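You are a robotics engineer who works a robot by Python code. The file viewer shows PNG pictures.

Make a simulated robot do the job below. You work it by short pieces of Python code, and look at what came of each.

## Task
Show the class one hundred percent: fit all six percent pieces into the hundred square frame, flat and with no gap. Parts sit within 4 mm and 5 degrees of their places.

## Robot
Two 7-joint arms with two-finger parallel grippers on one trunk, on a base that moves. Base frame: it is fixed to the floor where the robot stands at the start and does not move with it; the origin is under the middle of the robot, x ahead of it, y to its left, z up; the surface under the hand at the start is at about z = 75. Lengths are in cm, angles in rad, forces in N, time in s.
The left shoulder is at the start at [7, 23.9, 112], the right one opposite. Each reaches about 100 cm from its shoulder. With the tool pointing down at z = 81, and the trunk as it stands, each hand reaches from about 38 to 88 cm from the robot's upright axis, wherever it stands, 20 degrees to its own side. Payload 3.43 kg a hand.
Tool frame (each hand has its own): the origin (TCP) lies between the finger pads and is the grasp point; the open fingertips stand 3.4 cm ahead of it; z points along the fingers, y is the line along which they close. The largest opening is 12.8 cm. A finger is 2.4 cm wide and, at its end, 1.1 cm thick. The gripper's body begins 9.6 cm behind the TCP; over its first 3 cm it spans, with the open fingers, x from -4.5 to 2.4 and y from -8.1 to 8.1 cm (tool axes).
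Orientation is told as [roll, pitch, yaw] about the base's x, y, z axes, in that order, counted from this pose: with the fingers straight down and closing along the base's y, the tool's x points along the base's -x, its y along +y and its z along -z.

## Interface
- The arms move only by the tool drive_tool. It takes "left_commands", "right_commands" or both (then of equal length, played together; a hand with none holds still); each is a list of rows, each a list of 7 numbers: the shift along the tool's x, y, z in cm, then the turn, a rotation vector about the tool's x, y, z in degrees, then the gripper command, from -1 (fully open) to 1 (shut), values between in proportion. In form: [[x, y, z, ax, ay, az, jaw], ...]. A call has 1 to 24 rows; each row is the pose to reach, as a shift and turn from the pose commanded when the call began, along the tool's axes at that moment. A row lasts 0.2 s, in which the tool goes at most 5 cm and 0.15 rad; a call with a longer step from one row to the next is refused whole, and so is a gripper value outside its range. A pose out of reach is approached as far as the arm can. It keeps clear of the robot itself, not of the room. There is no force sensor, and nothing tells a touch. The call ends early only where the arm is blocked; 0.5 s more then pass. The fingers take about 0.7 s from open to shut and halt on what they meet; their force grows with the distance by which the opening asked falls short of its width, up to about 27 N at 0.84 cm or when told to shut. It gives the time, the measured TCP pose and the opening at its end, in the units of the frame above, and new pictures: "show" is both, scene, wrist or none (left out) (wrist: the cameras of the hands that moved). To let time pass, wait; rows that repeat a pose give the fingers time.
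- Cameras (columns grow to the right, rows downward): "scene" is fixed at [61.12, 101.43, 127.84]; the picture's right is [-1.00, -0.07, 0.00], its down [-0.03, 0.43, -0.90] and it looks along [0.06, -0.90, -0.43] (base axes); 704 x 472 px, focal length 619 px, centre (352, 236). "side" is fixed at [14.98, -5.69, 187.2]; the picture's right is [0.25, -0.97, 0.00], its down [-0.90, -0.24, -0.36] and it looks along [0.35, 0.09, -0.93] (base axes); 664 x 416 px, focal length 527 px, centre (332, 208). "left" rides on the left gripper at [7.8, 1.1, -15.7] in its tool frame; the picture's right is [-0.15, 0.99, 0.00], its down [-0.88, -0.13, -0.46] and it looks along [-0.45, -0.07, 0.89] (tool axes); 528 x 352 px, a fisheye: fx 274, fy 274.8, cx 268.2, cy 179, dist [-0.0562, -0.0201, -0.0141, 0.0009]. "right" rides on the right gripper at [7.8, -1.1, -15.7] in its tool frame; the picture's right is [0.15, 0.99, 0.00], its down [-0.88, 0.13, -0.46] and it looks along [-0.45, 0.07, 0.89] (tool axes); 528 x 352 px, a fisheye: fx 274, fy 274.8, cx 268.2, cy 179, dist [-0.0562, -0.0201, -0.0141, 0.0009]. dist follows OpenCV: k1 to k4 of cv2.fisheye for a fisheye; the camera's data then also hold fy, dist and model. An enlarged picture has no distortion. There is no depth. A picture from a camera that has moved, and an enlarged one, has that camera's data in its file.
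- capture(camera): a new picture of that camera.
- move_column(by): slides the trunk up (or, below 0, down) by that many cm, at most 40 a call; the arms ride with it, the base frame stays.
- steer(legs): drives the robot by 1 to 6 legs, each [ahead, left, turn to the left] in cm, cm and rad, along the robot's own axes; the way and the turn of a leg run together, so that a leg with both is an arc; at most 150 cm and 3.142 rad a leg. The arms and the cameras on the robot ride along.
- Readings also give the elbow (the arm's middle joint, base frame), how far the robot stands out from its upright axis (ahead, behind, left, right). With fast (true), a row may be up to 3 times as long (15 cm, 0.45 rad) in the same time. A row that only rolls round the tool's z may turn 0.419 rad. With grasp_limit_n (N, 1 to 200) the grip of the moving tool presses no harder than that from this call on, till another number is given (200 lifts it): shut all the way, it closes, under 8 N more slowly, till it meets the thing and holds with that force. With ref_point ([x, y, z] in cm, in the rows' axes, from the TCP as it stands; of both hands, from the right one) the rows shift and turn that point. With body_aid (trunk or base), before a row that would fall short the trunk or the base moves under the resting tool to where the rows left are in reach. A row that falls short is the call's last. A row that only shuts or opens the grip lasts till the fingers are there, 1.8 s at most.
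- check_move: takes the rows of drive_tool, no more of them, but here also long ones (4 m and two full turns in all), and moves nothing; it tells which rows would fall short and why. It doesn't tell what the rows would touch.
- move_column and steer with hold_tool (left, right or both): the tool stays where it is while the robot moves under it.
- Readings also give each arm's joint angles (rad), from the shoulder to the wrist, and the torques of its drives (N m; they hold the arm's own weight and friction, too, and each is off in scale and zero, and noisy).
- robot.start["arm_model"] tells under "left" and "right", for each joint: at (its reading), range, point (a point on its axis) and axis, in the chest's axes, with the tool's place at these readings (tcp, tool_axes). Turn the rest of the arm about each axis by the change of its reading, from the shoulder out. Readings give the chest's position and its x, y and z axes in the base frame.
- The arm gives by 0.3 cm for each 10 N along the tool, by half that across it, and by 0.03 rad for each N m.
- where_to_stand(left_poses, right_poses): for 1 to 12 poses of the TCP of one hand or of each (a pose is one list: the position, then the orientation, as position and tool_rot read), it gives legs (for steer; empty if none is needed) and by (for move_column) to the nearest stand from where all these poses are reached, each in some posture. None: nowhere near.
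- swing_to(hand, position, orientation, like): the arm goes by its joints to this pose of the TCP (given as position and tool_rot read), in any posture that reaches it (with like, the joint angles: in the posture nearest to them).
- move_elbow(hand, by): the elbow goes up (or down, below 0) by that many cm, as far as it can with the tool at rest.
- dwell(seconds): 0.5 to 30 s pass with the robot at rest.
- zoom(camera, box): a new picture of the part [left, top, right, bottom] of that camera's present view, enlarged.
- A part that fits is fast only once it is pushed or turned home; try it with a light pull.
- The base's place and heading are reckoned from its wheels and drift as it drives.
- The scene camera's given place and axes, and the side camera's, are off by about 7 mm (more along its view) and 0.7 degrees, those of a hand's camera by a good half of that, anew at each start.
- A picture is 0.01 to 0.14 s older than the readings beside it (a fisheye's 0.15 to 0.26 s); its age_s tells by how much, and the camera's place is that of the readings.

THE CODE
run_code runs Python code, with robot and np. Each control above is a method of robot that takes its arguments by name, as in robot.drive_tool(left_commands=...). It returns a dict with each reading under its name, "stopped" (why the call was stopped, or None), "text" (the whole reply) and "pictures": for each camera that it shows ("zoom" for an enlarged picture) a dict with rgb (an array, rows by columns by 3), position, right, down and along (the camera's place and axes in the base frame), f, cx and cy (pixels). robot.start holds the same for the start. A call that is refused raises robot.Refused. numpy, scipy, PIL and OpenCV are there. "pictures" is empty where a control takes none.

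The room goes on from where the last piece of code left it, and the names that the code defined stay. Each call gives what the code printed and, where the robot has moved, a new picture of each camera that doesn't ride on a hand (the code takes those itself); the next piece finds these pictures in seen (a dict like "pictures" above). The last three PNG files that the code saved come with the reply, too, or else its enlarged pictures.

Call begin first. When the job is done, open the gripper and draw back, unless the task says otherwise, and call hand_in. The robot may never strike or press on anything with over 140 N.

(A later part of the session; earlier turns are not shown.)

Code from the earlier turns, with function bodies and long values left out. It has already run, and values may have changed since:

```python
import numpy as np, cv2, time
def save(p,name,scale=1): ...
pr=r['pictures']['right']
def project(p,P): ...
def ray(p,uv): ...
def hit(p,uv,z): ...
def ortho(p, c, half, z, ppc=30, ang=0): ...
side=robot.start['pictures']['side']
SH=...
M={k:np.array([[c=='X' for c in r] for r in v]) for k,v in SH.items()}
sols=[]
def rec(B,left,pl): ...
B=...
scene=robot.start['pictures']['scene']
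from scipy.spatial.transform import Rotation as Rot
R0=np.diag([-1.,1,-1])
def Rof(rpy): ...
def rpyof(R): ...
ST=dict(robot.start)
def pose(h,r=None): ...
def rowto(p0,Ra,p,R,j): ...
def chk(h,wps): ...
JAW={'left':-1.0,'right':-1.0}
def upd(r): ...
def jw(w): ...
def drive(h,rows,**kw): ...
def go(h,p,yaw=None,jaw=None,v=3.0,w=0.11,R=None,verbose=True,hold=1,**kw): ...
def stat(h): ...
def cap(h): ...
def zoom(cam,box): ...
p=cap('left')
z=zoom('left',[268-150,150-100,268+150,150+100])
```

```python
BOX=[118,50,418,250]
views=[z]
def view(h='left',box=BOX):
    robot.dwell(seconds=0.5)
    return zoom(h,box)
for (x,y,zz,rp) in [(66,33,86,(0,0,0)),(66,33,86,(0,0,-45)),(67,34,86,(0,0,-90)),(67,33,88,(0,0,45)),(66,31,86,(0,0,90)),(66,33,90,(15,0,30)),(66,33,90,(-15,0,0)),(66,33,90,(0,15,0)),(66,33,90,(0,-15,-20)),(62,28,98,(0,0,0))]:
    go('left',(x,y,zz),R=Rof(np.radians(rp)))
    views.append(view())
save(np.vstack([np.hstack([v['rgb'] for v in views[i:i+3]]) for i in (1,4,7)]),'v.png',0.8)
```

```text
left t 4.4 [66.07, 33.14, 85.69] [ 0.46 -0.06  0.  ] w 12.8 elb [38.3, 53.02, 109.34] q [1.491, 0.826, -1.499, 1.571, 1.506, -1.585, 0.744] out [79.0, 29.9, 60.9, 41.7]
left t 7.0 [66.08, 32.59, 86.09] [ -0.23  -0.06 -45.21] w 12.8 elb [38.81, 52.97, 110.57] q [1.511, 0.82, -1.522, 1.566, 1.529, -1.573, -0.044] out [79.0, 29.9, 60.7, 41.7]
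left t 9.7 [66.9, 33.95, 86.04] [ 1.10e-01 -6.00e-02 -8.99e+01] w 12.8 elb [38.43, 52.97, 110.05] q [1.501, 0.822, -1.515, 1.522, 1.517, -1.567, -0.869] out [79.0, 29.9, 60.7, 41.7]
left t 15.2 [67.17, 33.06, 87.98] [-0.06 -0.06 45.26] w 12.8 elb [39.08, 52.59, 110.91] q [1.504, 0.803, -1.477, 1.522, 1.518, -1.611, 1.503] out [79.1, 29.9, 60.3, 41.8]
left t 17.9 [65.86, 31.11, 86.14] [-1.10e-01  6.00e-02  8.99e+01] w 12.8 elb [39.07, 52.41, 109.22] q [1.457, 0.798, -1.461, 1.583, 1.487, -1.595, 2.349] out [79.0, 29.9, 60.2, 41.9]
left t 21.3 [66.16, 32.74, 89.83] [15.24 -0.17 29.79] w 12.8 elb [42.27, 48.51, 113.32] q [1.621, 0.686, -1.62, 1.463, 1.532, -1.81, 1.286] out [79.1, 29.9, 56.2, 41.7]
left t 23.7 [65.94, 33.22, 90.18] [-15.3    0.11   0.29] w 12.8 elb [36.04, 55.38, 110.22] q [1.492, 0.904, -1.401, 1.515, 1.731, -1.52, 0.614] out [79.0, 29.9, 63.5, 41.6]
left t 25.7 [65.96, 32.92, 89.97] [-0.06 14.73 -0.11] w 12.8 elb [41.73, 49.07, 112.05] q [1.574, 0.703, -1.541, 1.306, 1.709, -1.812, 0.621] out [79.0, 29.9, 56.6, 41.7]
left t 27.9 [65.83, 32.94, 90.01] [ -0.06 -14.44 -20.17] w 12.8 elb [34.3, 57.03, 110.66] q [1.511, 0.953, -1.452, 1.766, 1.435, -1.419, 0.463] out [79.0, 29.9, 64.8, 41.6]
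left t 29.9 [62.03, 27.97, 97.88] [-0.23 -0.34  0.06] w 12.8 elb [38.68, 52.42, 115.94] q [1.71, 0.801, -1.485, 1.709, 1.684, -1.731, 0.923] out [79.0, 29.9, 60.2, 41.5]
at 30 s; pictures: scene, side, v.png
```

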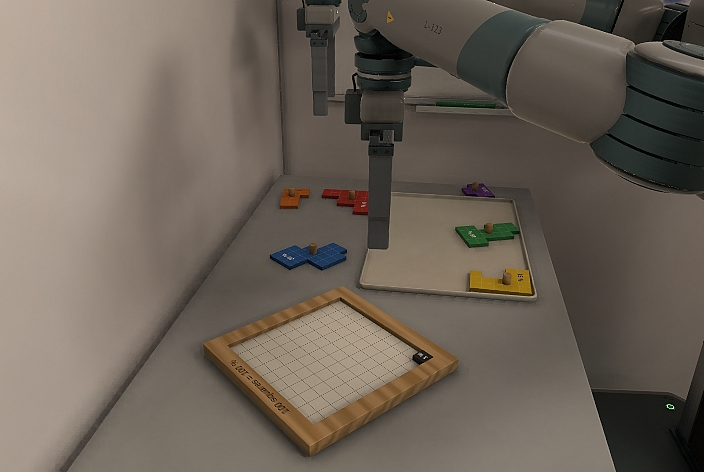

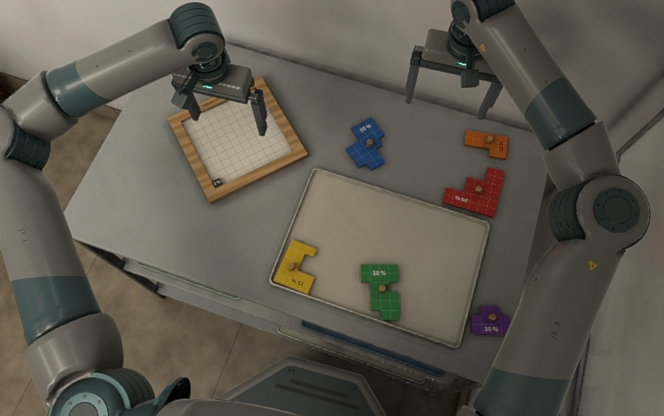

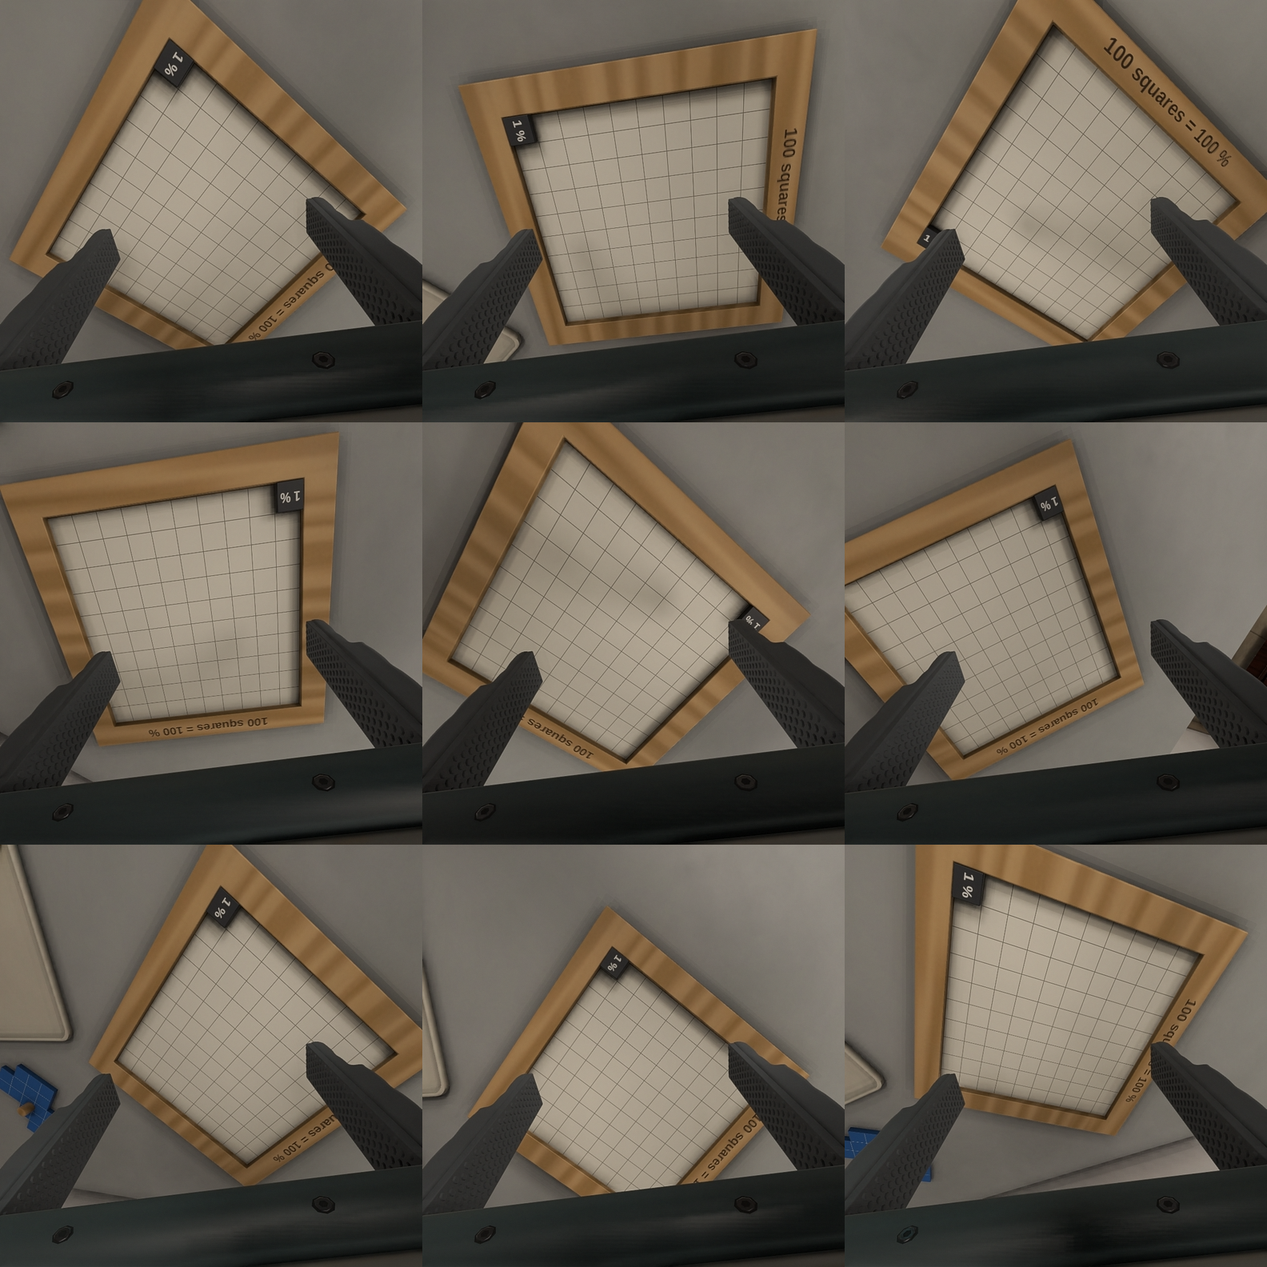

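```python
from scipy.optimize import least_squares
from scipy.ndimage import map_coordinates, gaussian_filter1d
def T_(R,p):
    T=np.eye(4);T[:3,:3]=R;T[:3,3]=p;return T
def Tv(x): return T_(Rot.from_rotvec(x[3:6]).as_matrix(),x[:3])
def vT(T): return np.r_[T[:3,3],Rot.from_matrix(T[:3,:3]).as_rotvec()]
def Tz(x,y,z,a): return T_(Rot.from_euler('z',a,degrees=True).as_matrix(),[x,y,z])
inv=np.linalg.inv
def camT(p):
    R=np.stack([p['right'],p['down'],p['along']],1); u,s,vt=np.linalg.svd(R); return T_(u@vt,p['position'])
def toolT(p): return T_(p['tool'][1],p['tool'][0])
def ap(T,P): return np.asarray(P)@T[:3,:3].T+T[:3,3]
PO=0.5
def prj(p,Tco,P):
    Q=ap(Tco,P); return np.stack([p['cx']-PO+p['f']*Q[...,0]/Q[...,2],p['cy']-PO+p['f']*Q[...,1]/Q[...,2]],-1)
def profiles(img,p,Tco,P,D,rng,step=0.25,al=2):
    a=prj(p,Tco,P); b=prj(p,Tco,P+0.05*D); t=b-a; t/=np.linalg.norm(t,axis=1)[:,None]; n=np.stack([-t[:,1],t[:,0]],1)
    s=np.arange(-rng,rng+1e-6,step); acc=0
    for k in range(-al,al+1):
        q=a[:,None,:]+s[None,:,None]*n[:,None,:]+k*t[:,None,:]
        acc=acc+map_coordinates(img,[q[...,1],q[...,0]],order=1,cval=np.nan)
    return a,n,s,acc/(2*al+1)
def findlines(p,Tco,P,D,rng,sign,thr,img=None,sig=0.8,valid=None):
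    if img is None: img=p['rgb'].astype(float).mean(2)
    a,n,s,pr=profiles(img,p,Tco,P,D,rng+3)
    ok=~np.isnan(pr).any(1); pr=np.nan_to_num(pr)
    g=gaussian_filter1d(pr,sig*4,axis=1); k=10
    resp=sign*g[:,k:-k]-np.maximum(sign*g[:,:-2*k],sign*g[:,2*k:]); 
    r2=sign*(2*g[:,k:-k]-g[:,:-2*k]-g[:,2*k:]); s2=s[k:-k]
    i=np.clip(np.where(resp>thr*0.5,r2,-1e9).argmax(1),1,len(s2)-2); I=np.arange(len(i))
    y0,y1,y2=r2[I,i-1],r2[I,i],r2[I,i+1]; den=y0-2*y1+y2
    off=s2[i]+0.25*np.clip(0.5*(y0-y2)/np.where(np.abs(den)<1e-9,-1e-9,den),-1,1)
    ok&=resp[I,i]>thr
    q=a+off[:,None]*n
    if valid is not None:
        for sg in(-3,3):
            qq=np.round(q+sg*n).astype(int); ok&=valid[np.clip(qq[:,1],0,valid.shape[0]-1),np.clip(qq[:,0],0,valid.shape[1]-1)]
    return ok,q,n
def gridpts():
    P=[];D=[]
    for c in range(-8,9,2):
        for t in range(-9,10,2):
            for e in(-0.4,0,0.4):
                P.append((c,t+e,0));D.append((0,1,0));P.append((t+e,c,0));D.append((1,0,0))
    return np.array(P,float),np.array(D,float)
GP,GD=gridpts()
def floormask(p):
    hsv=cv2.cvtColor(cv2.GaussianBlur(p['rgb'],(0,0),1.0),cv2.COLOR_RGB2HSV)
    return (hsv[...,2]>105)&(hsv[...,1]<70)&(hsv[...,1]>15)
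def gridobs(p,Tco,rng):
    ok,q,n=findlines(p,Tco,GP,GD,rng,-1,3.0,valid=floormask(p)); return GP[ok],q[ok],n[ok]
def res(p,Tco,o): return ((prj(p,Tco,o[0])-o[1])*o[2]).sum(1)
def fitgrid(p,Tco,rngs=(9,5,2,1.5)):
    for rng in rngs:
        o=gridobs(p,Tco,rng)
        s=least_squares(lambda x:res(p,Tco@Tv(x),o),np.zeros(6),loss='cauchy',f_scale=max(0.25,rng/8))
        Tco=Tco@Tv(s.x)
    return Tco,o,np.median(np.abs(s.fun))
cs=hit(views[0],np.array([[459,207],[553,822],[207,613]])/2,76.3); print(cs)
c=(cs[0]+cs[1])/2; d=cs[1]-cs[0]; a=np.degrees(np.arctan2(d[1],d[0]))-45; print(c,a,np.linalg.norm(d)/2**.5)
TF=Tz(c[0],c[1],75.5,a)
for v in views:
    T,o,e=fitgrid(v,inv(camT(v))@TF); v['Tcf']=T; v['o']=o
    W=camT(v)@T; print(len(o[0]),round(e,3),np.round(W[:3,3],2),np.round(Rot.from_matrix(W[:3,:3]).as_euler('xyz',degrees=True),2))
```

```text
[[53.88403383 31.8927381  76.3       ]
 [83.10425915 31.5168271  76.3       ]
 [68.34133388 17.12671436 76.3       ]]
[68.49414649 31.7047826  76.3       ] -45.737055432484006 20.66352918830452
513 0.02 [68.2  31.75 76.63] [ -0.32   0.05 -45.89]
490 0.012 [68.25 31.78 76.69] [-4.100e-01  3.000e-02 -4.595e+01]
511 0.013 [68.29 32.06 76.52] [ -0.14   0.26 -45.93]
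500 0.013 [68.43 32.15 76.68] [  0.09   0.34 -45.88]
519 0.013 [68.52 31.61 76.73] [-2.500e-01 -4.000e-02 -4.594e+01]
507 0.014 [68.89 31.64 76.56] [-3.000e-02 -3.800e-01 -4.582e+01]
496 0.015 [68.5  31.58 76.51] [ -0.17  -0.14 -45.86]
507 0.016 [68.37 31.84 76.66] [ -0.44   0.06 -45.91]
492 0.014 [68.41 31.88 76.73] [ -0.16   0.23 -45.97]
531 0.013 [68.2  31.86 76.45] [ -0.38   0.1  -46.01]
500 0.018 [68.3  31.78 76.49] [ -0.36   0.05 -45.91]
at 30 s; pictures: none, as the robot has not moved
```

```python
X0={'left':inv(toolT(views[0]))@camT(views[0])}
print(np.round(X0['left'],3))
def sc(T,s):
    T=T.copy();T[:3,3]*=s;return T
def he(x,fix=False):
    X=X0['left']@Tv(x[:6]); F=TF@Tv(x[6:12]); out=[]
    for v in views:
        e=vT(inv(toolT(v))@F@inv(sc(v['Tcf'],1 if fix else x[12]))@inv(X))
        out+=list(e[:3]/0.03)+list(e[3:]/0.0015)
    return np.array(out)
for fix in(False,True):
    s=least_squares(he,np.r_[np.zeros(12),1.],args=(fix,))
    print(np.round(s.x,4)); F=TF@Tv(s.x[6:12]); print(np.round(F[:3,3],3),np.round(Rot.from_matrix(F[:3,:3]).as_euler('xyz',degrees=True),2))
    print(np.round(s.fun.reshape(-1,6)*[.03,.03,.03,.086,.086,.086],3))
    print('sd',np.round(np.sqrt(np.diag(np.linalg.pinv(s.jac.T@s.jac))),4))
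```

```text
[[ -0.146  -0.881  -0.451   7.771]
 [  0.989  -0.13   -0.066   1.109]
 [  0.     -0.455   0.89  -15.517]
 [  0.      0.      0.      1.   ]]
[ 2.5940e-01 -1.6620e-01  5.2670e-01 -4.0000e-03 -1.1000e-03  1.2600e-02
 -1.7700e-01  2.3420e-01  3.1790e-01  3.0000e-04  6.0000e-04 -1.4500e-02
  1.0068e+00]
[68.538 31.995 75.818] [ 2.000e-02  4.000e-02 -4.657e+01]
[[-0.016  0.043  0.101  0.013  0.018  0.011]
 [ 0.099 -0.105 -0.014  0.11  -0.132  0.036]
 [ 0.076 -0.032 -0.035 -0.069  0.076 -0.094]
 [ 0.007  0.013  0.002 -0.049  0.07  -0.016]
 [ 0.028 -0.004  0.03   0.022  0.014  0.141]
 [-0.026  0.002  0.039  0.034  0.001 -0.029]
 [ 0.034  0.081 -0.073  0.027  0.003 -0.023]
 [-0.007  0.056 -0.023  0.085  0.013 -0.038]
 [-0.052 -0.097  0.001 -0.164  0.011 -0.016]
 [-0.036  0.044  0.058  0.044 -0.039  0.133]
 [-0.108 -0.001 -0.086 -0.052 -0.035 -0.103]]
sd [0.0277 0.0325 0.0655 0.0007 0.0013 0.0022 0.0166 0.0168 0.0658 0.0006
 0.0007 0.0025 0.0023]
[ 2.596e-01 -1.606e-01  6.451e-01 -3.900e-03 -1.100e-03  1.260e-02
 -1.903e-01  2.257e-01  4.069e-01  2.000e-04  7.000e-04 -1.450e-02
  1.000e+00]
[68.523 31.999 75.907] [ 1.000e-02  4.000e-02 -4.657e+01]
[[-0.027  0.038  0.121  0.013  0.019  0.011]
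 [ 0.103 -0.109 -0.038  0.11  -0.132  0.036]
 [ 0.08  -0.032 -0.056 -0.068  0.076 -0.094]
 [ 0.003  0.008 -0.019 -0.048  0.069 -0.016]
 [ 0.041 -0.003  0.021  0.021  0.014  0.141]
 [-0.029 -0.002  0.017  0.032  0.    -0.029]
 [ 0.04   0.076 -0.07   0.026  0.004 -0.023]
 [-0.003  0.052 -0.016  0.085  0.013 -0.039]
 [-0.049 -0.099  0.005 -0.164  0.012 -0.016]
 [-0.031  0.042  0.063  0.045 -0.039  0.133]
 [-0.13   0.029 -0.028 -0.052 -0.035 -0.103]]
sd [0.0276 0.0324 0.052  0.0007 0.0013 0.0022 0.016  0.0165 0.0586 0.0006
 0.0007 0.0025 0.    ]
at 30 s; pictures: none, as the robot has not moved
```

```python
for v in views: print(np.round(vT(inv(X0['left'])@inv(toolT(v))@camT(v)),4))
print(np.round(vT(inv(X0['left'])@inv(T_(*pose('left',robot.start)[::-1]))@camT(robot.start['pictures']['left'])),4))
XH={'left':X0['left']@Tv(s.x[:6])}; TFw=TF@Tv(s.x[6:12]); print(np.round(XH['left'],3))
def findedges(img,p,Tco,P,D,rng,sign,thr,sig=0.6):
    a,n,s,pr=profiles(img,p,Tco,P,D,rng+1.5)
    ok=~np.isnan(pr).any(1); pr=np.nan_to_num(pr)
    g=gaussian_filter1d(pr,sig*4,axis=1,order=1)*4; g=(np.abs(g) if sign==0 else sign*g)[:,6:-6]; s2=s[6:-6]
    i0=g.argmax(1); i=np.clip(i0,1,len(s2)-2); I=np.arange(len(i)); y0,y1,y2=g[I,i-1],g[I,i],g[I,i+1]; den=y0-2*y1+y2
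    off=s2[i]+0.25*np.clip(0.5*(y0-y2)/np.where(np.abs(den)<1e-9,-1e-9,den),-1,1)
    return ok&(y1>thr)&(i==i0),a+off[:,None]*n,n
def rect(p,Tco,c,half,z,ppc):
    n=int(2*half*ppc); u=(np.arange(n)+0.5)/ppc-half; U,V=np.meshgrid(u,u)
    uv=prj(p,Tco,np.stack([c[0]+U,c[1]-V,np.full_like(U,z)],-1)).astype(np.float32)
    return cv2.remap(p['rgb'],uv[...,0],uv[...,1],cv2.INTER_CUBIC)
def draw(p,Tco,segs,sc_=2,col=(0,255,255),im=None):
    if im is None: im=cv2.resize(p['rgb'],None,fx=sc_,fy=sc_,interpolation=cv2.INTER_CUBIC)
    for a,b in segs:
        q=(prj(p,Tco,np.array([a,b],float))+0.5)*sc_-0.5
        cv2.line(im,tuple(int(x) for x in np.round(q[0]*16)),tuple(int(x) for x in np.round(q[1]*16)),col,1,cv2.LINE_AA,4)
    return im
save(np.hstack([rect(views[i],views[i]['Tcf'],(0,0),14,0.8,25) for i in (2,4)]),'a.png')
save(np.vstack([np.hstack([rect(views[i],views[i]['Tcf'],c,2.5,0.8,60) for i in (1,2,4,3)]) for c in [(-9,-9),(10,-10),(-10,10)]]),'b.png')
```

```text
[ 0.  0.  0.  0.  0. -0.]
[-4.940e-02 -7.500e-03 -2.207e-01 -2.000e-03 -3.100e-03  2.000e-04]
[ 0.0113  0.0431 -0.0629  0.001   0.0027  0.0002]
[ 0.1197  0.2267 -0.107   0.0017  0.002   0.0004]
[-0.074   0.071  -0.1795  0.0007  0.0007  0.0039]
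[-1.309e-01 -2.560e-02 -3.270e-02  1.000e-03 -1.000e-04 -2.200e-03]
[ 1.340e-01  3.510e-02 -1.161e-01  9.000e-04 -2.000e-04 -1.000e-04]
[-0.0008  0.1549 -0.0201 -0.002  -0.0013 -0.0025]
[-0.097   0.1174 -0.1431  0.0008  0.0034  0.0032]
[ 0.1075  0.1244  0.1786 -0.0013 -0.001   0.003 ]
[ 5.920e-02  2.777e-01  9.370e-02 -2.000e-04  1.500e-03 -1.000e-03]
[-9.100e-03  1.060e-02 -1.517e-01  1.000e-04  1.100e-03  2.100e-03]
[[-1.5700e-01 -8.7700e-01 -4.5400e-01  7.5840e+00]
 [ 9.8800e-01 -1.4200e-01 -6.8000e-02  1.3440e+00]
 [-5.0000e-03 -4.5900e-01  8.8800e-01 -1.4869e+01]
 [ 0.0000e+00  0.0000e+00  0.0000e+00  1.0000e+00]]
at 30 s; pictures: a.png, b.png
```

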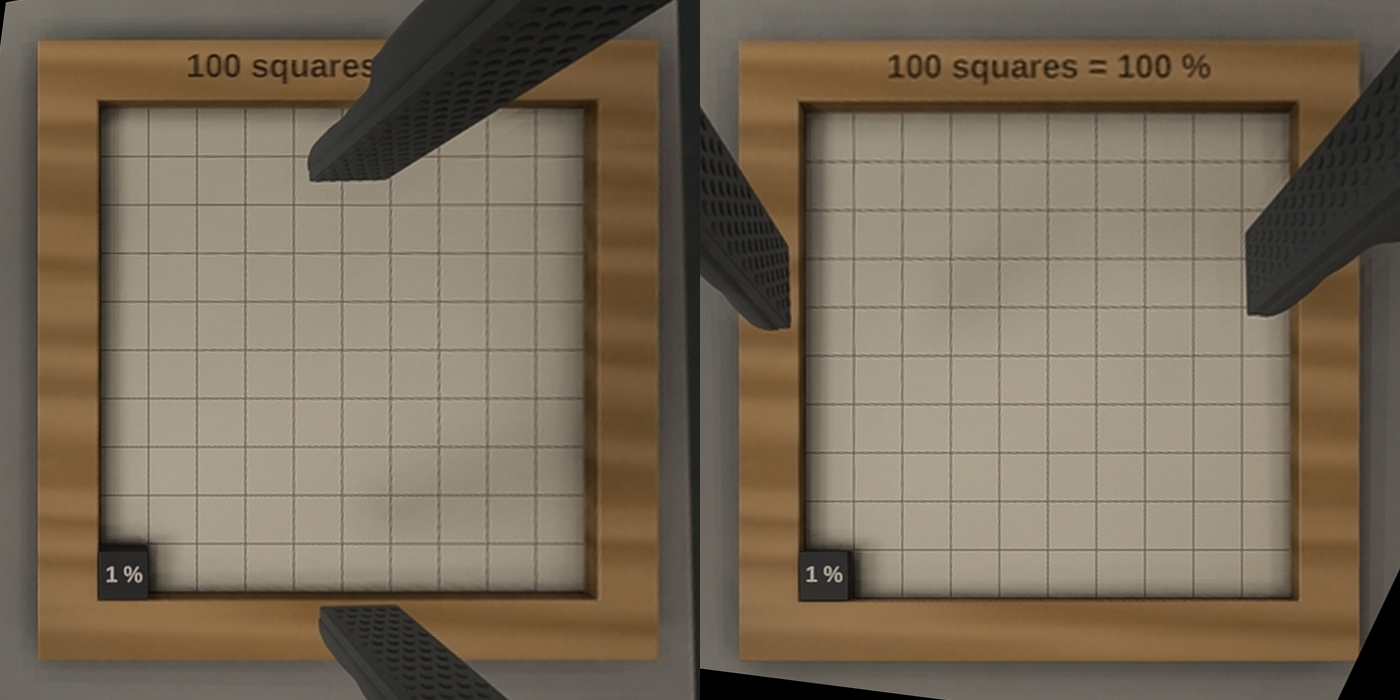

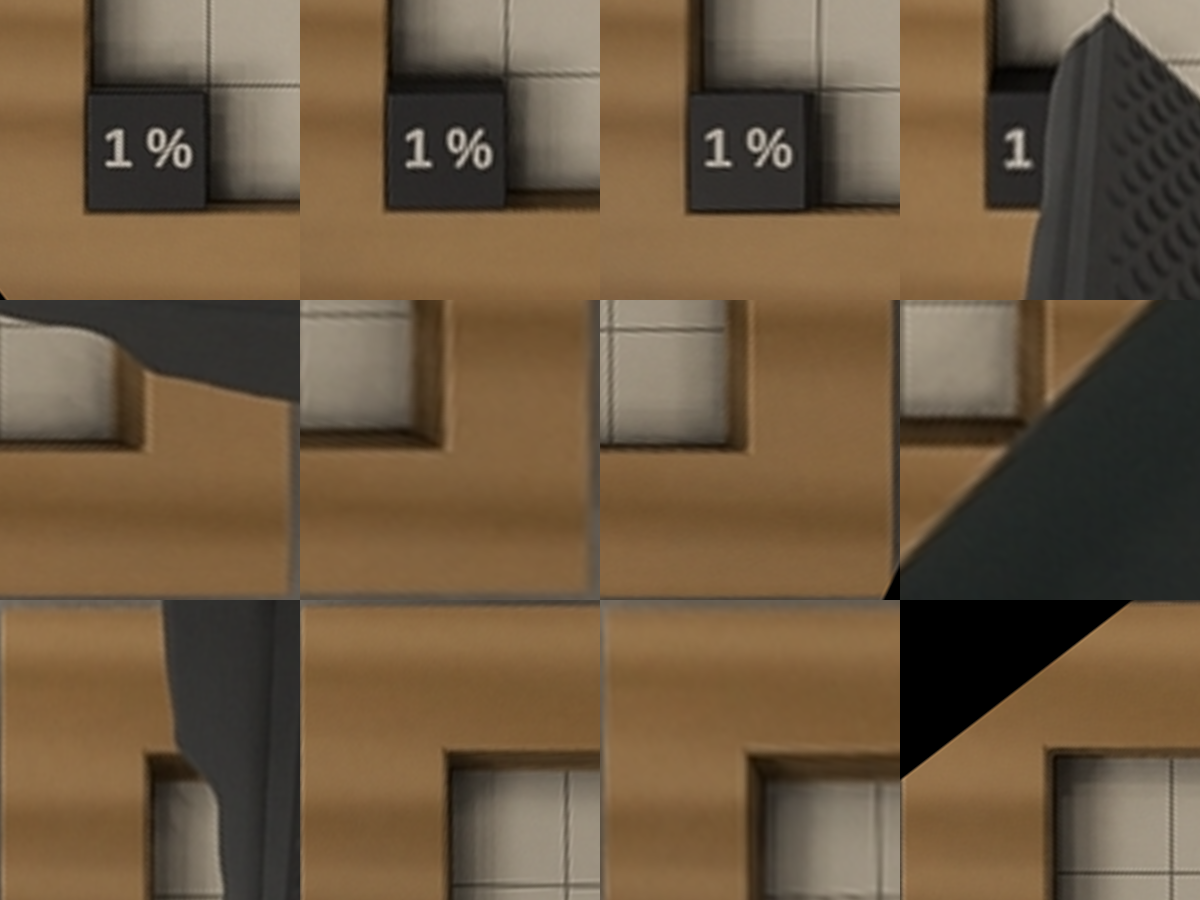

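```python
def he2(x,fix=False):
    C=Tv(x[:6]); F=TF@Tv(x[6:12]); out=[]
    for v in views:
        e=vT(inv(X0['left']@inv(camT(v)@C@sc(v['Tcf'],1 if fix else x[12])@inv(F)@camT(v)@C)@inv(X0['left'])))
        out+=list(e[:3]/0.03)+list(e[3:]/0.0015)
    return np.array(out)
def he2(x,fix=False):
    C=Tv(x[:6]); F=TF@Tv(x[6:12]); out=[]
    for v in views:
        e=vT(inv(F)@camT(v)@C@sc(v['Tcf'],1 if fix else x[12]))
        out+=list(e[:3]/0.03)+list(e[3:]/0.0015)
    return np.array(out)
for fix in(False,True):
    s2=least_squares(he2,np.r_[np.zeros(12),1.],args=(fix,))
    print(np.round(s2.x,4)); F=TF@Tv(s2.x[6:12]); print(np.round(F[:3,3],3),np.round(Rot.from_matrix(F[:3,:3]).as_euler('xyz',degrees=True),2))
    print(np.round(s2.fun.reshape(-1,6)*[.03,.03,.03,.086,.086,.086],3))
Xm=np.mean([vT(inv(X0['left'])@inv(toolT(v))@camT(v)) for v in views],0); print(np.round(X0['left']@Tv(Xm),3))
# rim edges
def sat(p):
    a=p['rgb'].astype(float); return (a[...,0]-a[...,2])
for name,half,sgn in(('outer',12.4,1),('inner',10.0,-1)):
  for ax,sg in((0,1),(0,-1),(1,1),(1,-1)):
    out=[]
    for v in views:
        t=np.arange(-7,9,0.5); P=np.zeros((len(t),3));P[:,ax]=sg*half;P[:,1-ax]=t;P[:,2]=0.8; D=np.zeros_like(P);D[:,1-ax]=1
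        ok,q,n=findedges(v['rgb'][...,0].astype(float),v,v['Tcf'],P,D,2.5,0,4)
        if ok.sum()<12: continue
        Tfc=inv(v['Tcf']); d=np.c_[(q[ok,0]+PO-v['cx'])/v['f'],(q[ok,1]+PO-v['cy'])/v['f'],np.ones(ok.sum())]@Tfc[:3,:3].T
        H=Tfc[:3,3]+d*((0.8-Tfc[2,3])/d[:,2])[:,None]
        out.append((round(float(np.median(sg*d[:,ax]/-d[:,2])),2),round(float(np.median(H[:,ax])),3)))
    print(name,ax,sg,sorted(out))
```

```text
[ 1.814e-01  1.340e-02  4.801e-01 -4.000e-03  3.000e-04  7.600e-03
 -8.590e-02  2.514e-01  9.090e-01 -1.000e-04  2.000e-04 -9.700e-03
  9.936e-01]
[68.614 31.942 76.409] [-0.000e+00  1.000e-02 -4.629e+01]
[[-0.065 -0.094  0.047 -0.004 -0.015  0.025]
 [-0.059 -0.046  0.053 -0.094 -0.029 -0.045]
 [-0.011  0.015 -0.102  0.044 -0.008 -0.023]
 [ 0.055 -0.08   0.05   0.041  0.024  0.029]
 [-0.028  0.007  0.101  0.006  0.132 -0.026]
 [ 0.069  0.043 -0.085  0.027 -0.081  0.093]
 [-0.01   0.002 -0.06   0.026 -0.016 -0.004]
 [ 0.048  0.065  0.028 -0.058 -0.067  0.083]
 [-0.054  0.078  0.071  0.078  0.093 -0.093]
 [ 0.027 -0.01  -0.074 -0.021 -0.027 -0.04 ]
 [ 0.029  0.019 -0.03  -0.046 -0.005  0.   ]]
[ 1.810e-01  7.500e-03  3.689e-01 -4.000e-03  3.000e-04  7.600e-03
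 -7.370e-02  2.593e-01  8.257e-01 -0.000e+00  2.000e-04 -9.600e-03
  1.000e+00]
[68.628 31.938 76.326] [-0.000e+00  1.000e-02 -4.629e+01]
[[-0.055 -0.09   0.028 -0.004 -0.015  0.025]
 [-0.059 -0.051  0.076 -0.094 -0.03  -0.045]
 [-0.016  0.015 -0.082  0.042 -0.009 -0.023]
 [ 0.054 -0.086  0.071  0.038  0.024  0.029]
 [-0.029 -0.005  0.11   0.007  0.132 -0.026]
 [ 0.069  0.048 -0.065  0.028 -0.078  0.093]
 [-0.008 -0.004 -0.064  0.027 -0.016 -0.004]
 [ 0.049  0.059  0.022 -0.058 -0.067  0.083]
 [-0.054  0.074  0.069  0.079  0.092 -0.093]
 [ 0.026 -0.013 -0.08  -0.022 -0.028 -0.04 ]
 [ 0.023  0.053 -0.085 -0.046 -0.006  0.   ]]
[[ -0.146  -0.881  -0.451   7.714]
 [  0.989  -0.13   -0.066   1.108]
 [ -0.     -0.455   0.89  -15.608]
 [  0.      0.      0.      1.   ]]
outer 0 1 [(0.37, 12.412), (0.5, 12.383), (0.56, 12.378), (0.58, 12.376), (0.61, 12.367), (0.75, 12.364), (0.81, 12.34), (0.88, 12.347), (0.88, 12.355), (0.91, 12.339), (0.99, 12.345)]
outer 0 -1 [(0.03, -12.505), (0.07, -12.499), (0.11, -12.491), (0.13, -12.491), (0.16, -12.481), (0.22, -12.469), (0.23, -12.469), (0.37, -12.438), (0.39, -12.441), (0.65, -12.413)]
outer 1 1 [(0.25, 12.447), (0.52, 12.392), (0.52, 12.399), (0.56, 12.401), (0.64, 12.379), (0.67, 12.386), (0.68, 12.37), (0.76, 12.373), (0.78, 12.374), (0.78, 12.375), (0.87, 12.364)]
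outer 1 -1 [(0.01, -12.468), (0.11, -12.454), (0.15, -12.432), (0.17, -12.444), (0.17, -12.442), (0.28, -12.426), (0.29, -12.424), (0.32, -12.415), (0.35, -12.413), (0.5, -12.39), (0.77, -12.353)]
inner 0 1 [(0.27, 9.993), (0.41, 9.965), (0.49, 9.936), (0.49, 9.952), (0.53, 9.938), (0.66, 9.915), (0.71, 9.913), (0.78, 9.9), (0.79, 9.898), (0.81, 9.892), (0.89, 9.884)]
inner 0 -1 [(-0.11, -10.096), (-0.06, -10.098), (-0.01, -10.086), (0.01, -10.058), (0.06, -10.09), (0.06, -10.069), (0.12, -10.091), (0.15, -10.074), (0.28, -10.052), (0.31, -10.045), (0.55, -10.015)]
inner 1 1 [(0.15, 10.043), (0.42, 9.996), (0.44, 9.997), (0.47, 9.995), (0.56, 9.977), (0.58, 9.974), (0.61, 9.972), (0.66, 9.958), (0.68, 9.954), (0.69, 9.953), (0.77, 9.935)]
inner 1 -1 [(-0.05, -10.1), (0.03, -10.034), (0.05, -10.047), (0.08, -10.004), (0.09, -10.031), (0.18, -10.039), (0.2, -10.03), (0.24, -10.03), (0.26, -10.024), (0.4, -9.998), (0.67, -9.952)]
at 30 s; pictures: none, as the robot has not moved
```

```python
go('left',(66,33,88),0)
FV=[]
for w in(12.8,7,3):
    JAW['left']=jw(w); drive('left',[[0,0,0,0,0,0,JAW['left']]]*3)
    v=view(); v['w']=ST['left_width']; FV.append(v); print(ST['left_width'])
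def fingersegs(w):
    S=[]
    for sg in(-1,1):
        y=sg*w/2; y2=sg*(w/2+1.1)
        S+=[((1.2,y,3.4),(-1.2,y,3.4)),((1.2,y,3.4),(1.2,y,-3)),((-1.2,y,3.4),(-1.2,y,-3)),((1.2,y,3.4),(1.2,y2,3.4))]
    return S
XA=X0['left']@Tv(Xm)@Tv(s2.x[:6]); XB=XH['left']; print(np.round(XA,3))
ims=[]
for v in FV:
    im=draw(v,inv(XA),fingersegs(v['w']),3); im=draw(v,inv(XB),fingersegs(v['w']),3,(255,0,0),im); ims.append(im[680:1120,200:1400])
save(np.vstack(ims),'a.png')
```

```text
left t 31.8 [66.03, 33.32, 88.24] [0.11 0.06 0.11] w 12.8 elb [37.97, 53.26, 110.66] q [1.557, 0.826, -1.518, 1.562, 1.557, -1.613, 0.737] out [79.0, 29.9, 60.9, 41.5]
12.8
7.0
3.03
[[-1.5200e-01 -8.7800e-01 -4.5400e-01  7.5140e+00]
 [ 9.8800e-01 -1.3700e-01 -6.6000e-02  1.2620e+00]
 [-4.0000e-03 -4.5900e-01  8.8800e-01 -1.5283e+01]
 [ 0.0000e+00  0.0000e+00  0.0000e+00  1.0000e+00]]
at 36 s; pictures: scene, side, a.png
```

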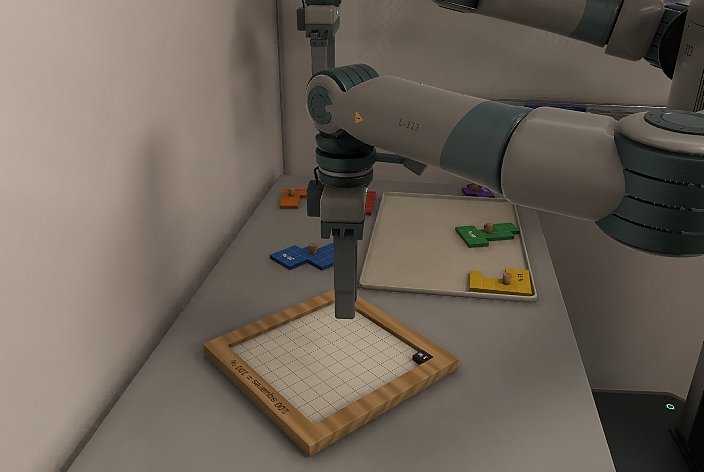

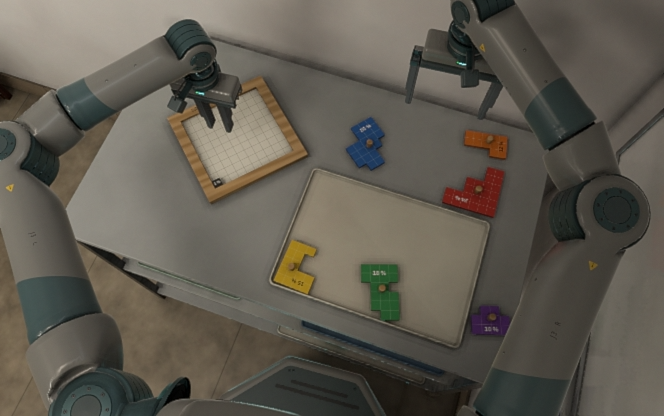

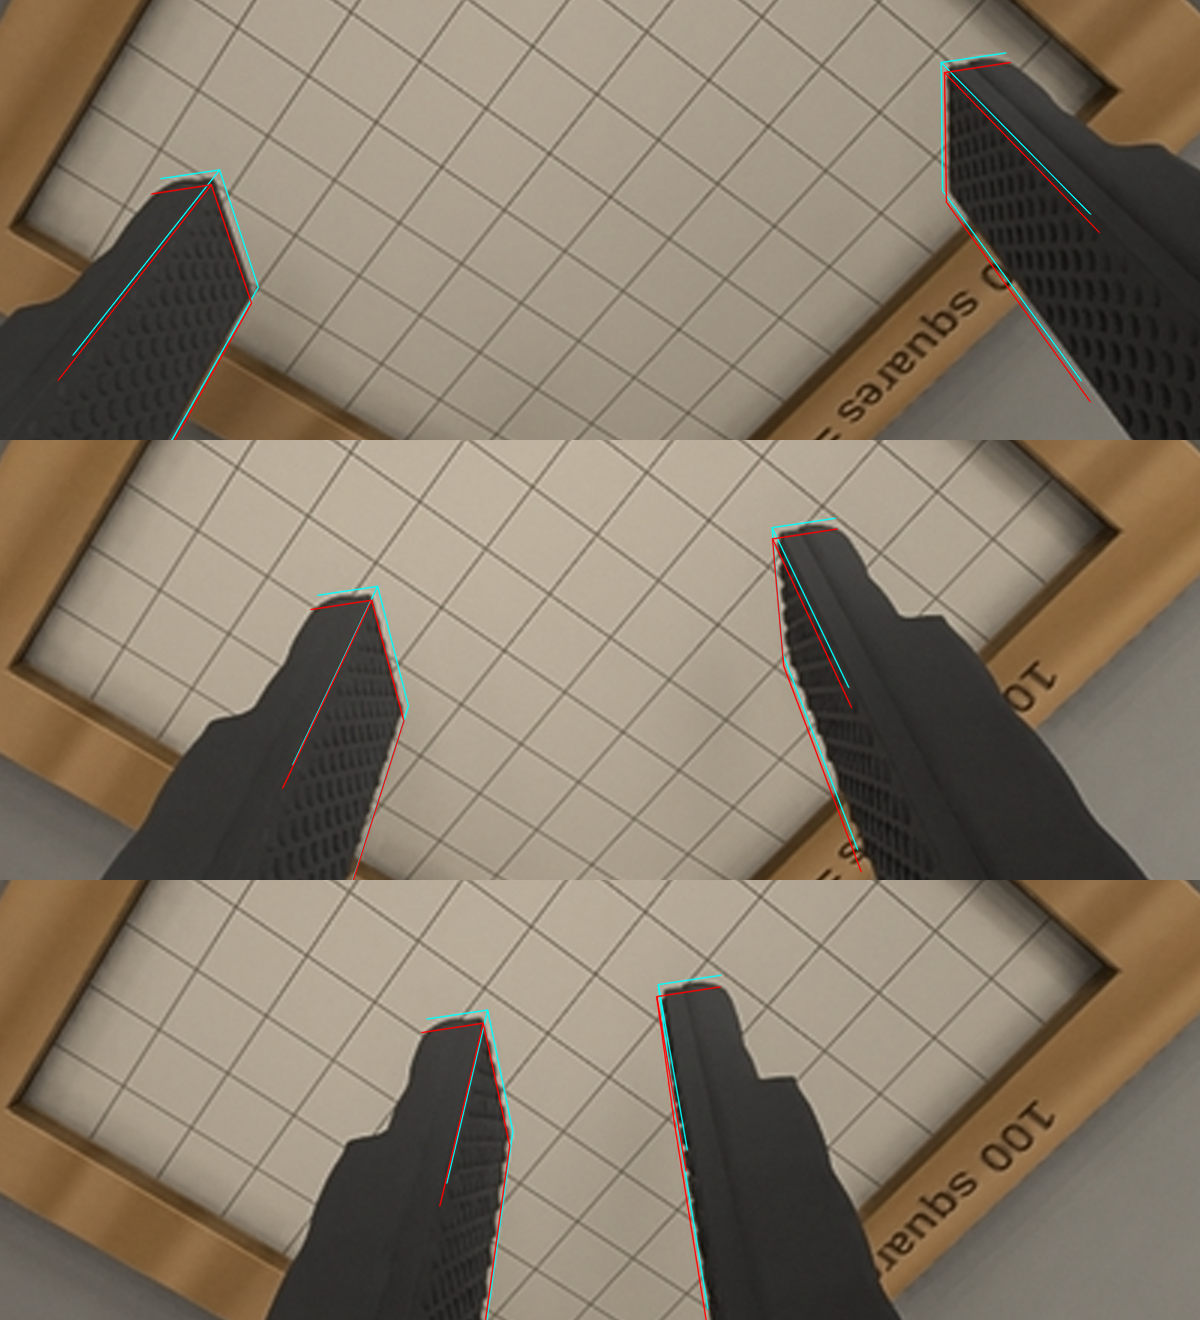

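```python
XH['left']=XA@Tv(0.65*vT(inv(XA)@XB)); print(np.round(XH['left'],3))
def worldobj(h,p,Tco):
    a=toolT(p)@XH[h]@Tco; b=camT(p)@inv(XN[h])@XH[h]@Tco
    return a@Tv(0.5*vT(inv(a)@b))
XN={'left':X0['left']@Tv(Xm)}
W=np.array([vT(worldobj('left',v,v['Tcf'])) for v in views]); print(W.mean(0),W.std(0)); TFw=Tz(*W.mean(0)[:3],np.degrees(W.mean(0)[5]))
def vline(p,uv):
    d=ray(p,uv); return p['position'][:2],d[:2]/np.linalg.norm(d[:2])
def isect(a,b):
    t=np.linalg.solve(np.c_[a[1],-b[1]],b[0]-a[0]); return a[0]+t[0]*a[1]
print('corner',isect(vline(scene,[281,100]),vline(pr,[60,175])),isect(vline(scene,[281,100]),vline(pr,[100,141])))
z=zoom('side',[464,120,664,416]); save(z,'z.png',1.6)
print(chk('left',[(69,-26,88,0),(69,-26,81,0)]))
print(chk('left',[(41,-33,88,0),(41,-33,81,0)]))
print(chk('right',[(60,0,88,0),(60,0,81,-60),(62,-8,81,-90)]))
```

```text
[[-1.5500e-01 -8.7700e-01 -4.5400e-01  7.5600e+00]
 [ 9.8800e-01 -1.4000e-01 -6.7000e-02  1.3150e+00]
 [-4.0000e-03 -4.5900e-01  8.8800e-01 -1.5014e+01]
 [ 0.0000e+00  0.0000e+00  0.0000e+00  1.0000e+00]]
[ 6.85645903e+01  3.19701987e+01  7.60542633e+01  1.42281459e-04
  5.03781874e-04 -8.11011521e-01] [0.03326781 0.04026814 0.0501972  0.00041645 0.00066336 0.00065113]
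corner [ 90.00850895 -53.2814461 ] [ 90.23266597 -54.48191158]
left hand would fall short: row 1, 2 (row 1: the arm would meet the other arm; short by 23.0 cm and 0.0 rad; no clear posture reaches the last pose from here; it does with the base 7.1 cm ahead and -7.1 to the left; it does with the tool turned by [-0.367, -0.367, 0.0] rad about the base axes; with body_aid the robot looks for a place from which the rows are in reach)
left hand would fall short: row 1, 2 (row 1: the arm would meet the other arm; short by 7.7 cm and 0.0 rad; no clear posture reaches the last pose from here; it does with the base -7.1 cm ahead and -7.1 to the left; it does with the tool turned by [-0.262, 0.0, 0.0] rad about the base axes; with body_aid the robot looks for a place from which the rows are in reach)
every row is in reach
at 36 s; pictures: scene, side, z.png
```

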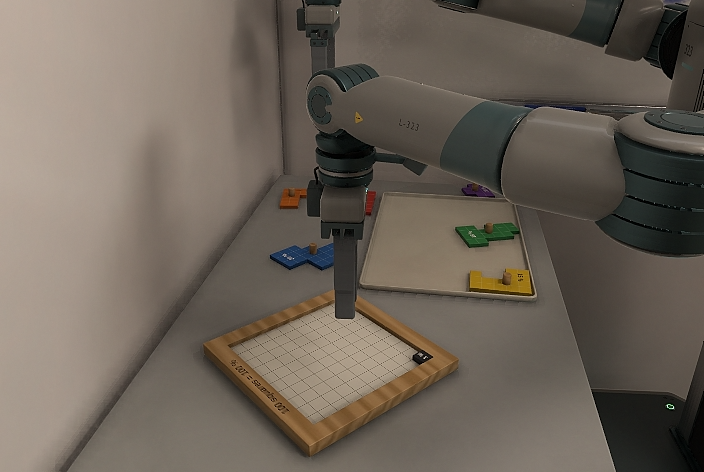

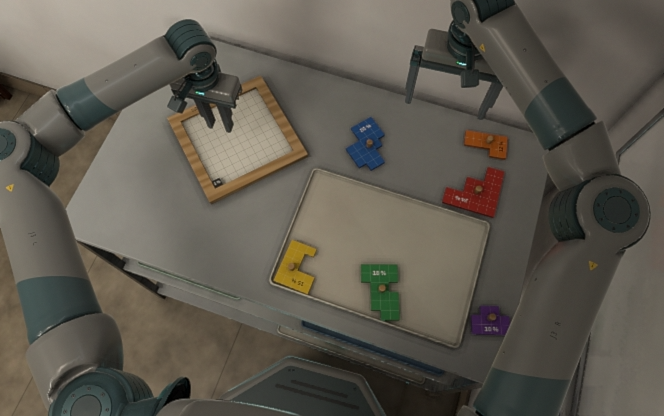

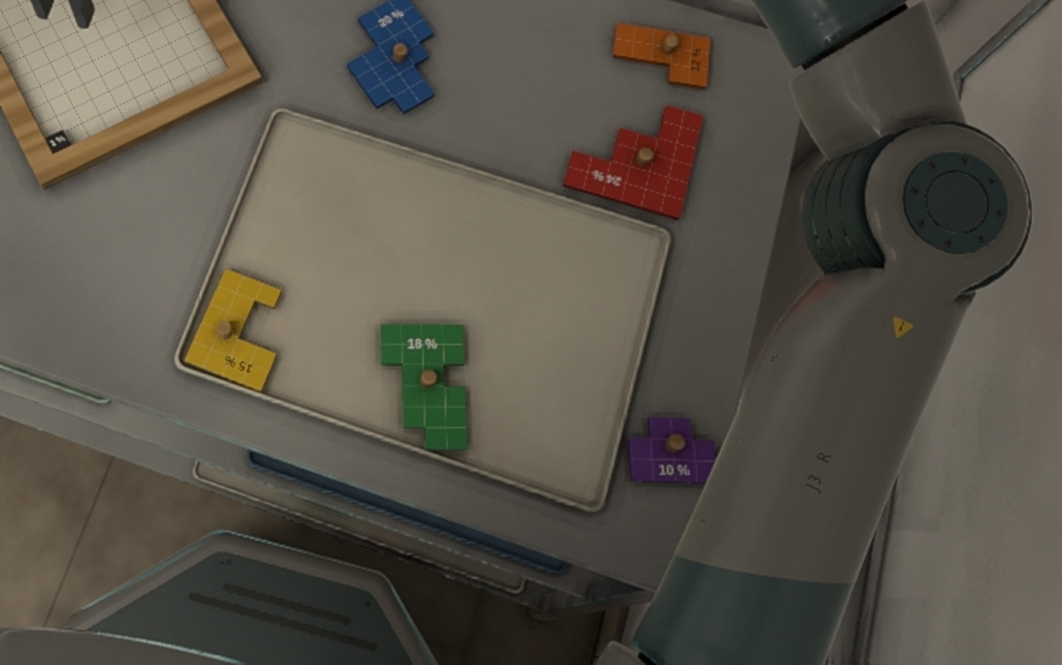

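```python
r=upd(robot.move_elbow(hand='right',by=6)); print(r['text']); stat('right')
```

```text
time_s: 37.5
left_position: [66.1, 33.41, 88.14]
left_tool_rot: [0.002, 0.001, 0.002]
left_width: 3.03
left_joint angles: [1.574, 0.826, -1.548, 1.559, 1.569, -1.595, 0.735]
left_joint torques: [36.0, 1.11, 7.34, 0.37, 0.05, -0.2, 0.06]
left_elbow: [38.37, 53.22, 111.22]
right_position: [73.42, -12.4, 103.15]
right_tool_rot: [-0.001, 0.002, 0.001]
right_width: 12.8
right_joint angles: [1.937, 0.295, -1.85, 1.1, -1.187, 1.585, -2.382]
right_joint torques: [31.01, -0.21, 10.23, -1.87, -0.29, 0.91, -0.12]
right_elbow: [46.51, -33.45, 125.34]
trunk travel left (down, up): [-59.0, 35.0]
robot x, y, heading: [0.18, -0.09, -0.002]
stands out: [79.0, 29.9, 60.8, 41.7]
chest position: [0.46, 0.1, 111.05]
chest axes: [[1.0, 0.0, -0.0048], [0.0, 1.0, -0.001], [0.0048, 0.001, 1.0]]
right t 37.5 [73.42, -12.4, 103.15] [-0.06  0.11  0.06] w 12.8 elb [46.51, -33.45, 125.34] q [1.937, 0.295, -1.85, 1.1, -1.187, 1.585, -2.382] out [79.0, 29.9, 60.8, 41.7]
at 37 s; pictures: scene, side
```

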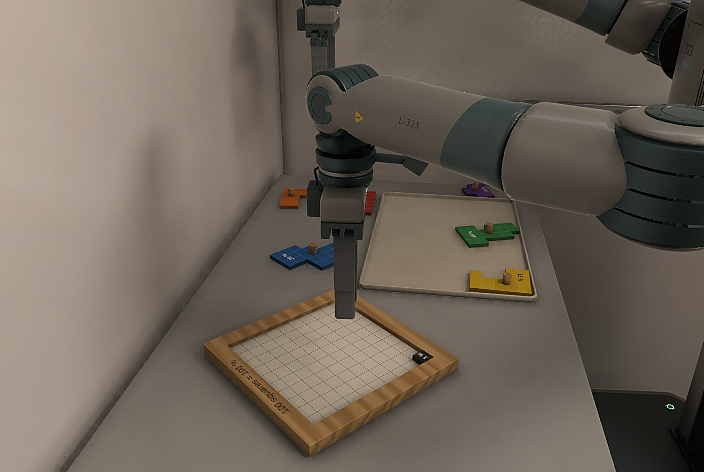

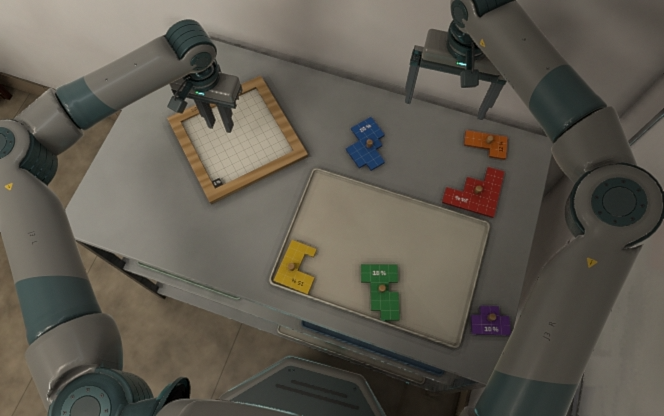

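```python
AM=robot.start['arm_model']
def fk(h,q,chest=None):
    m=AM[h]; T=np.eye(4); pts=[]
    for i in range(7):
        a=np.array(m['axis'][i]);a=a/np.linalg.norm(a); p=np.array(m['point'][i]); pts.append(ap(T,p))
        R=Rot.from_rotvec(a*(q[i]-m['at'][i])).as_matrix(); T=T@T_(R,p-R@p)
    C=T_(np.array(ST['chest axes']).T,ST['chest position'] if chest is None else chest)
    Rt=np.array(m['tool_axes']).T; u,s_,vt=np.linalg.svd(Rt)
    return C@T@T_(u@vt,m['tcp']),ap(C,np.array(pts))
for h in('left','right'):
    T,pts=fk(h,ST[h+'_joint angles']); print(T[:3,3],ST[h+'_position'],pts[3],ST[h+'_elbow'])
def ik(h,p,yaw,q0,extra=None,chest=None):
    Tt=T_(Rof([0,0,np.radians(yaw)]),p); rg=np.array(AM[h]['range'])
    def f(q):
        T,pts=fk(h,q,chest); e=vT(inv(Tt)@T); return np.r_[e[:3],e[3:]*30,extra(q,pts) if extra else 0.01*(q-q0)]
    s=least_squares(f,np.clip(q0,rg[:,0]+.06,rg[:,1]-.06),bounds=(rg[:,0]+.05,rg[:,1]-.05)); return s.x,np.linalg.norm(s.fun[:6]),fk(h,s.x,chest)[1]
q0=np.array(ST['right_joint angles'])
for nm,p in(('red',(69,-26,81)),('orange',(82,-26,81)),('purple',(41,-33,81)),('relay',(57,0,81))):
    for ey in(-38,-33,-28):
        q,e,pts=ik('right',p,0,q0,lambda q,pts:[0.2*(pts[3][1]-ey)]); print(nm,ey,np.round(q,2),round(e,2),np.round(pts[3],1))
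```

```text
[65.65664666 33.19161399 88.49298425] [66.1, 33.41, 88.14] [ 38.39123429  53.23535694 111.2400783 ] [38.37, 53.22, 111.22]
[ 72.95522863 -12.46611048 103.37214745] [73.42, -12.4, 103.15] [ 46.40226301 -33.38249405 125.25029423] [46.51, -33.45, 125.34]
red -38 [ 1.95  0.43 -2.52  1.42 -1.    0.92 -2.52] 0.09 [ 44.8 -40.  123.5]
red -33 [ 1.95  0.42 -2.52  1.42 -0.99  0.93 -2.52] 0.31 [ 44.9 -39.7 123.5]
red -28 [ 1.95  0.42 -2.52  1.41 -0.99  0.94 -2.52] 0.53 [ 45.1 -39.5 123.4]
orange -38 [ 1.48  0.31 -1.57  0.63 -1.6   1.48 -2.81] 0.46 [ 48.6 -33.8 107.5]
orange -33 [ 1.48  0.28 -1.57  0.57 -1.6   1.49 -2.85] 0.05 [ 48.9 -32.6 107.5]
orange -28 [ 1.67  0.19 -2.45  0.56 -0.76  1.25 -2.95] 0.11 [ 49.5 -29.8 112.9]
purple -38 [ 2.12  0.97 -2.52  2.36 -1.69  1.05 -1.86] 1.02 [ 30.2 -58.3 122.3]
purple -33 [ 2.12  0.96 -2.52  2.36 -1.69  1.05 -1.86] 1.27 [ 30.6 -58.  122.4]
purple -28 [ 2.12  0.95 -2.52  2.36 -1.69  1.05 -1.85] 1.52 [ 30.9 -57.7 122.6]
relay -38 [ 1.44  0.29 -1.57  1.71 -1.7   1.55 -1.72] 0.25 [ 48.6 -33.1 105.7]
relay -33 [ 1.44  0.28 -1.57  1.7  -1.7   1.55 -1.72] 0.01 [ 48.7 -32.8 105.7]
relay -28 [ 1.86  0.16 -2.15  1.7  -1.31  1.02 -1.76] 0.0 [ 48.4 -28.  121.5]
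at 37 s; pictures: none, as the robot has not moved
```

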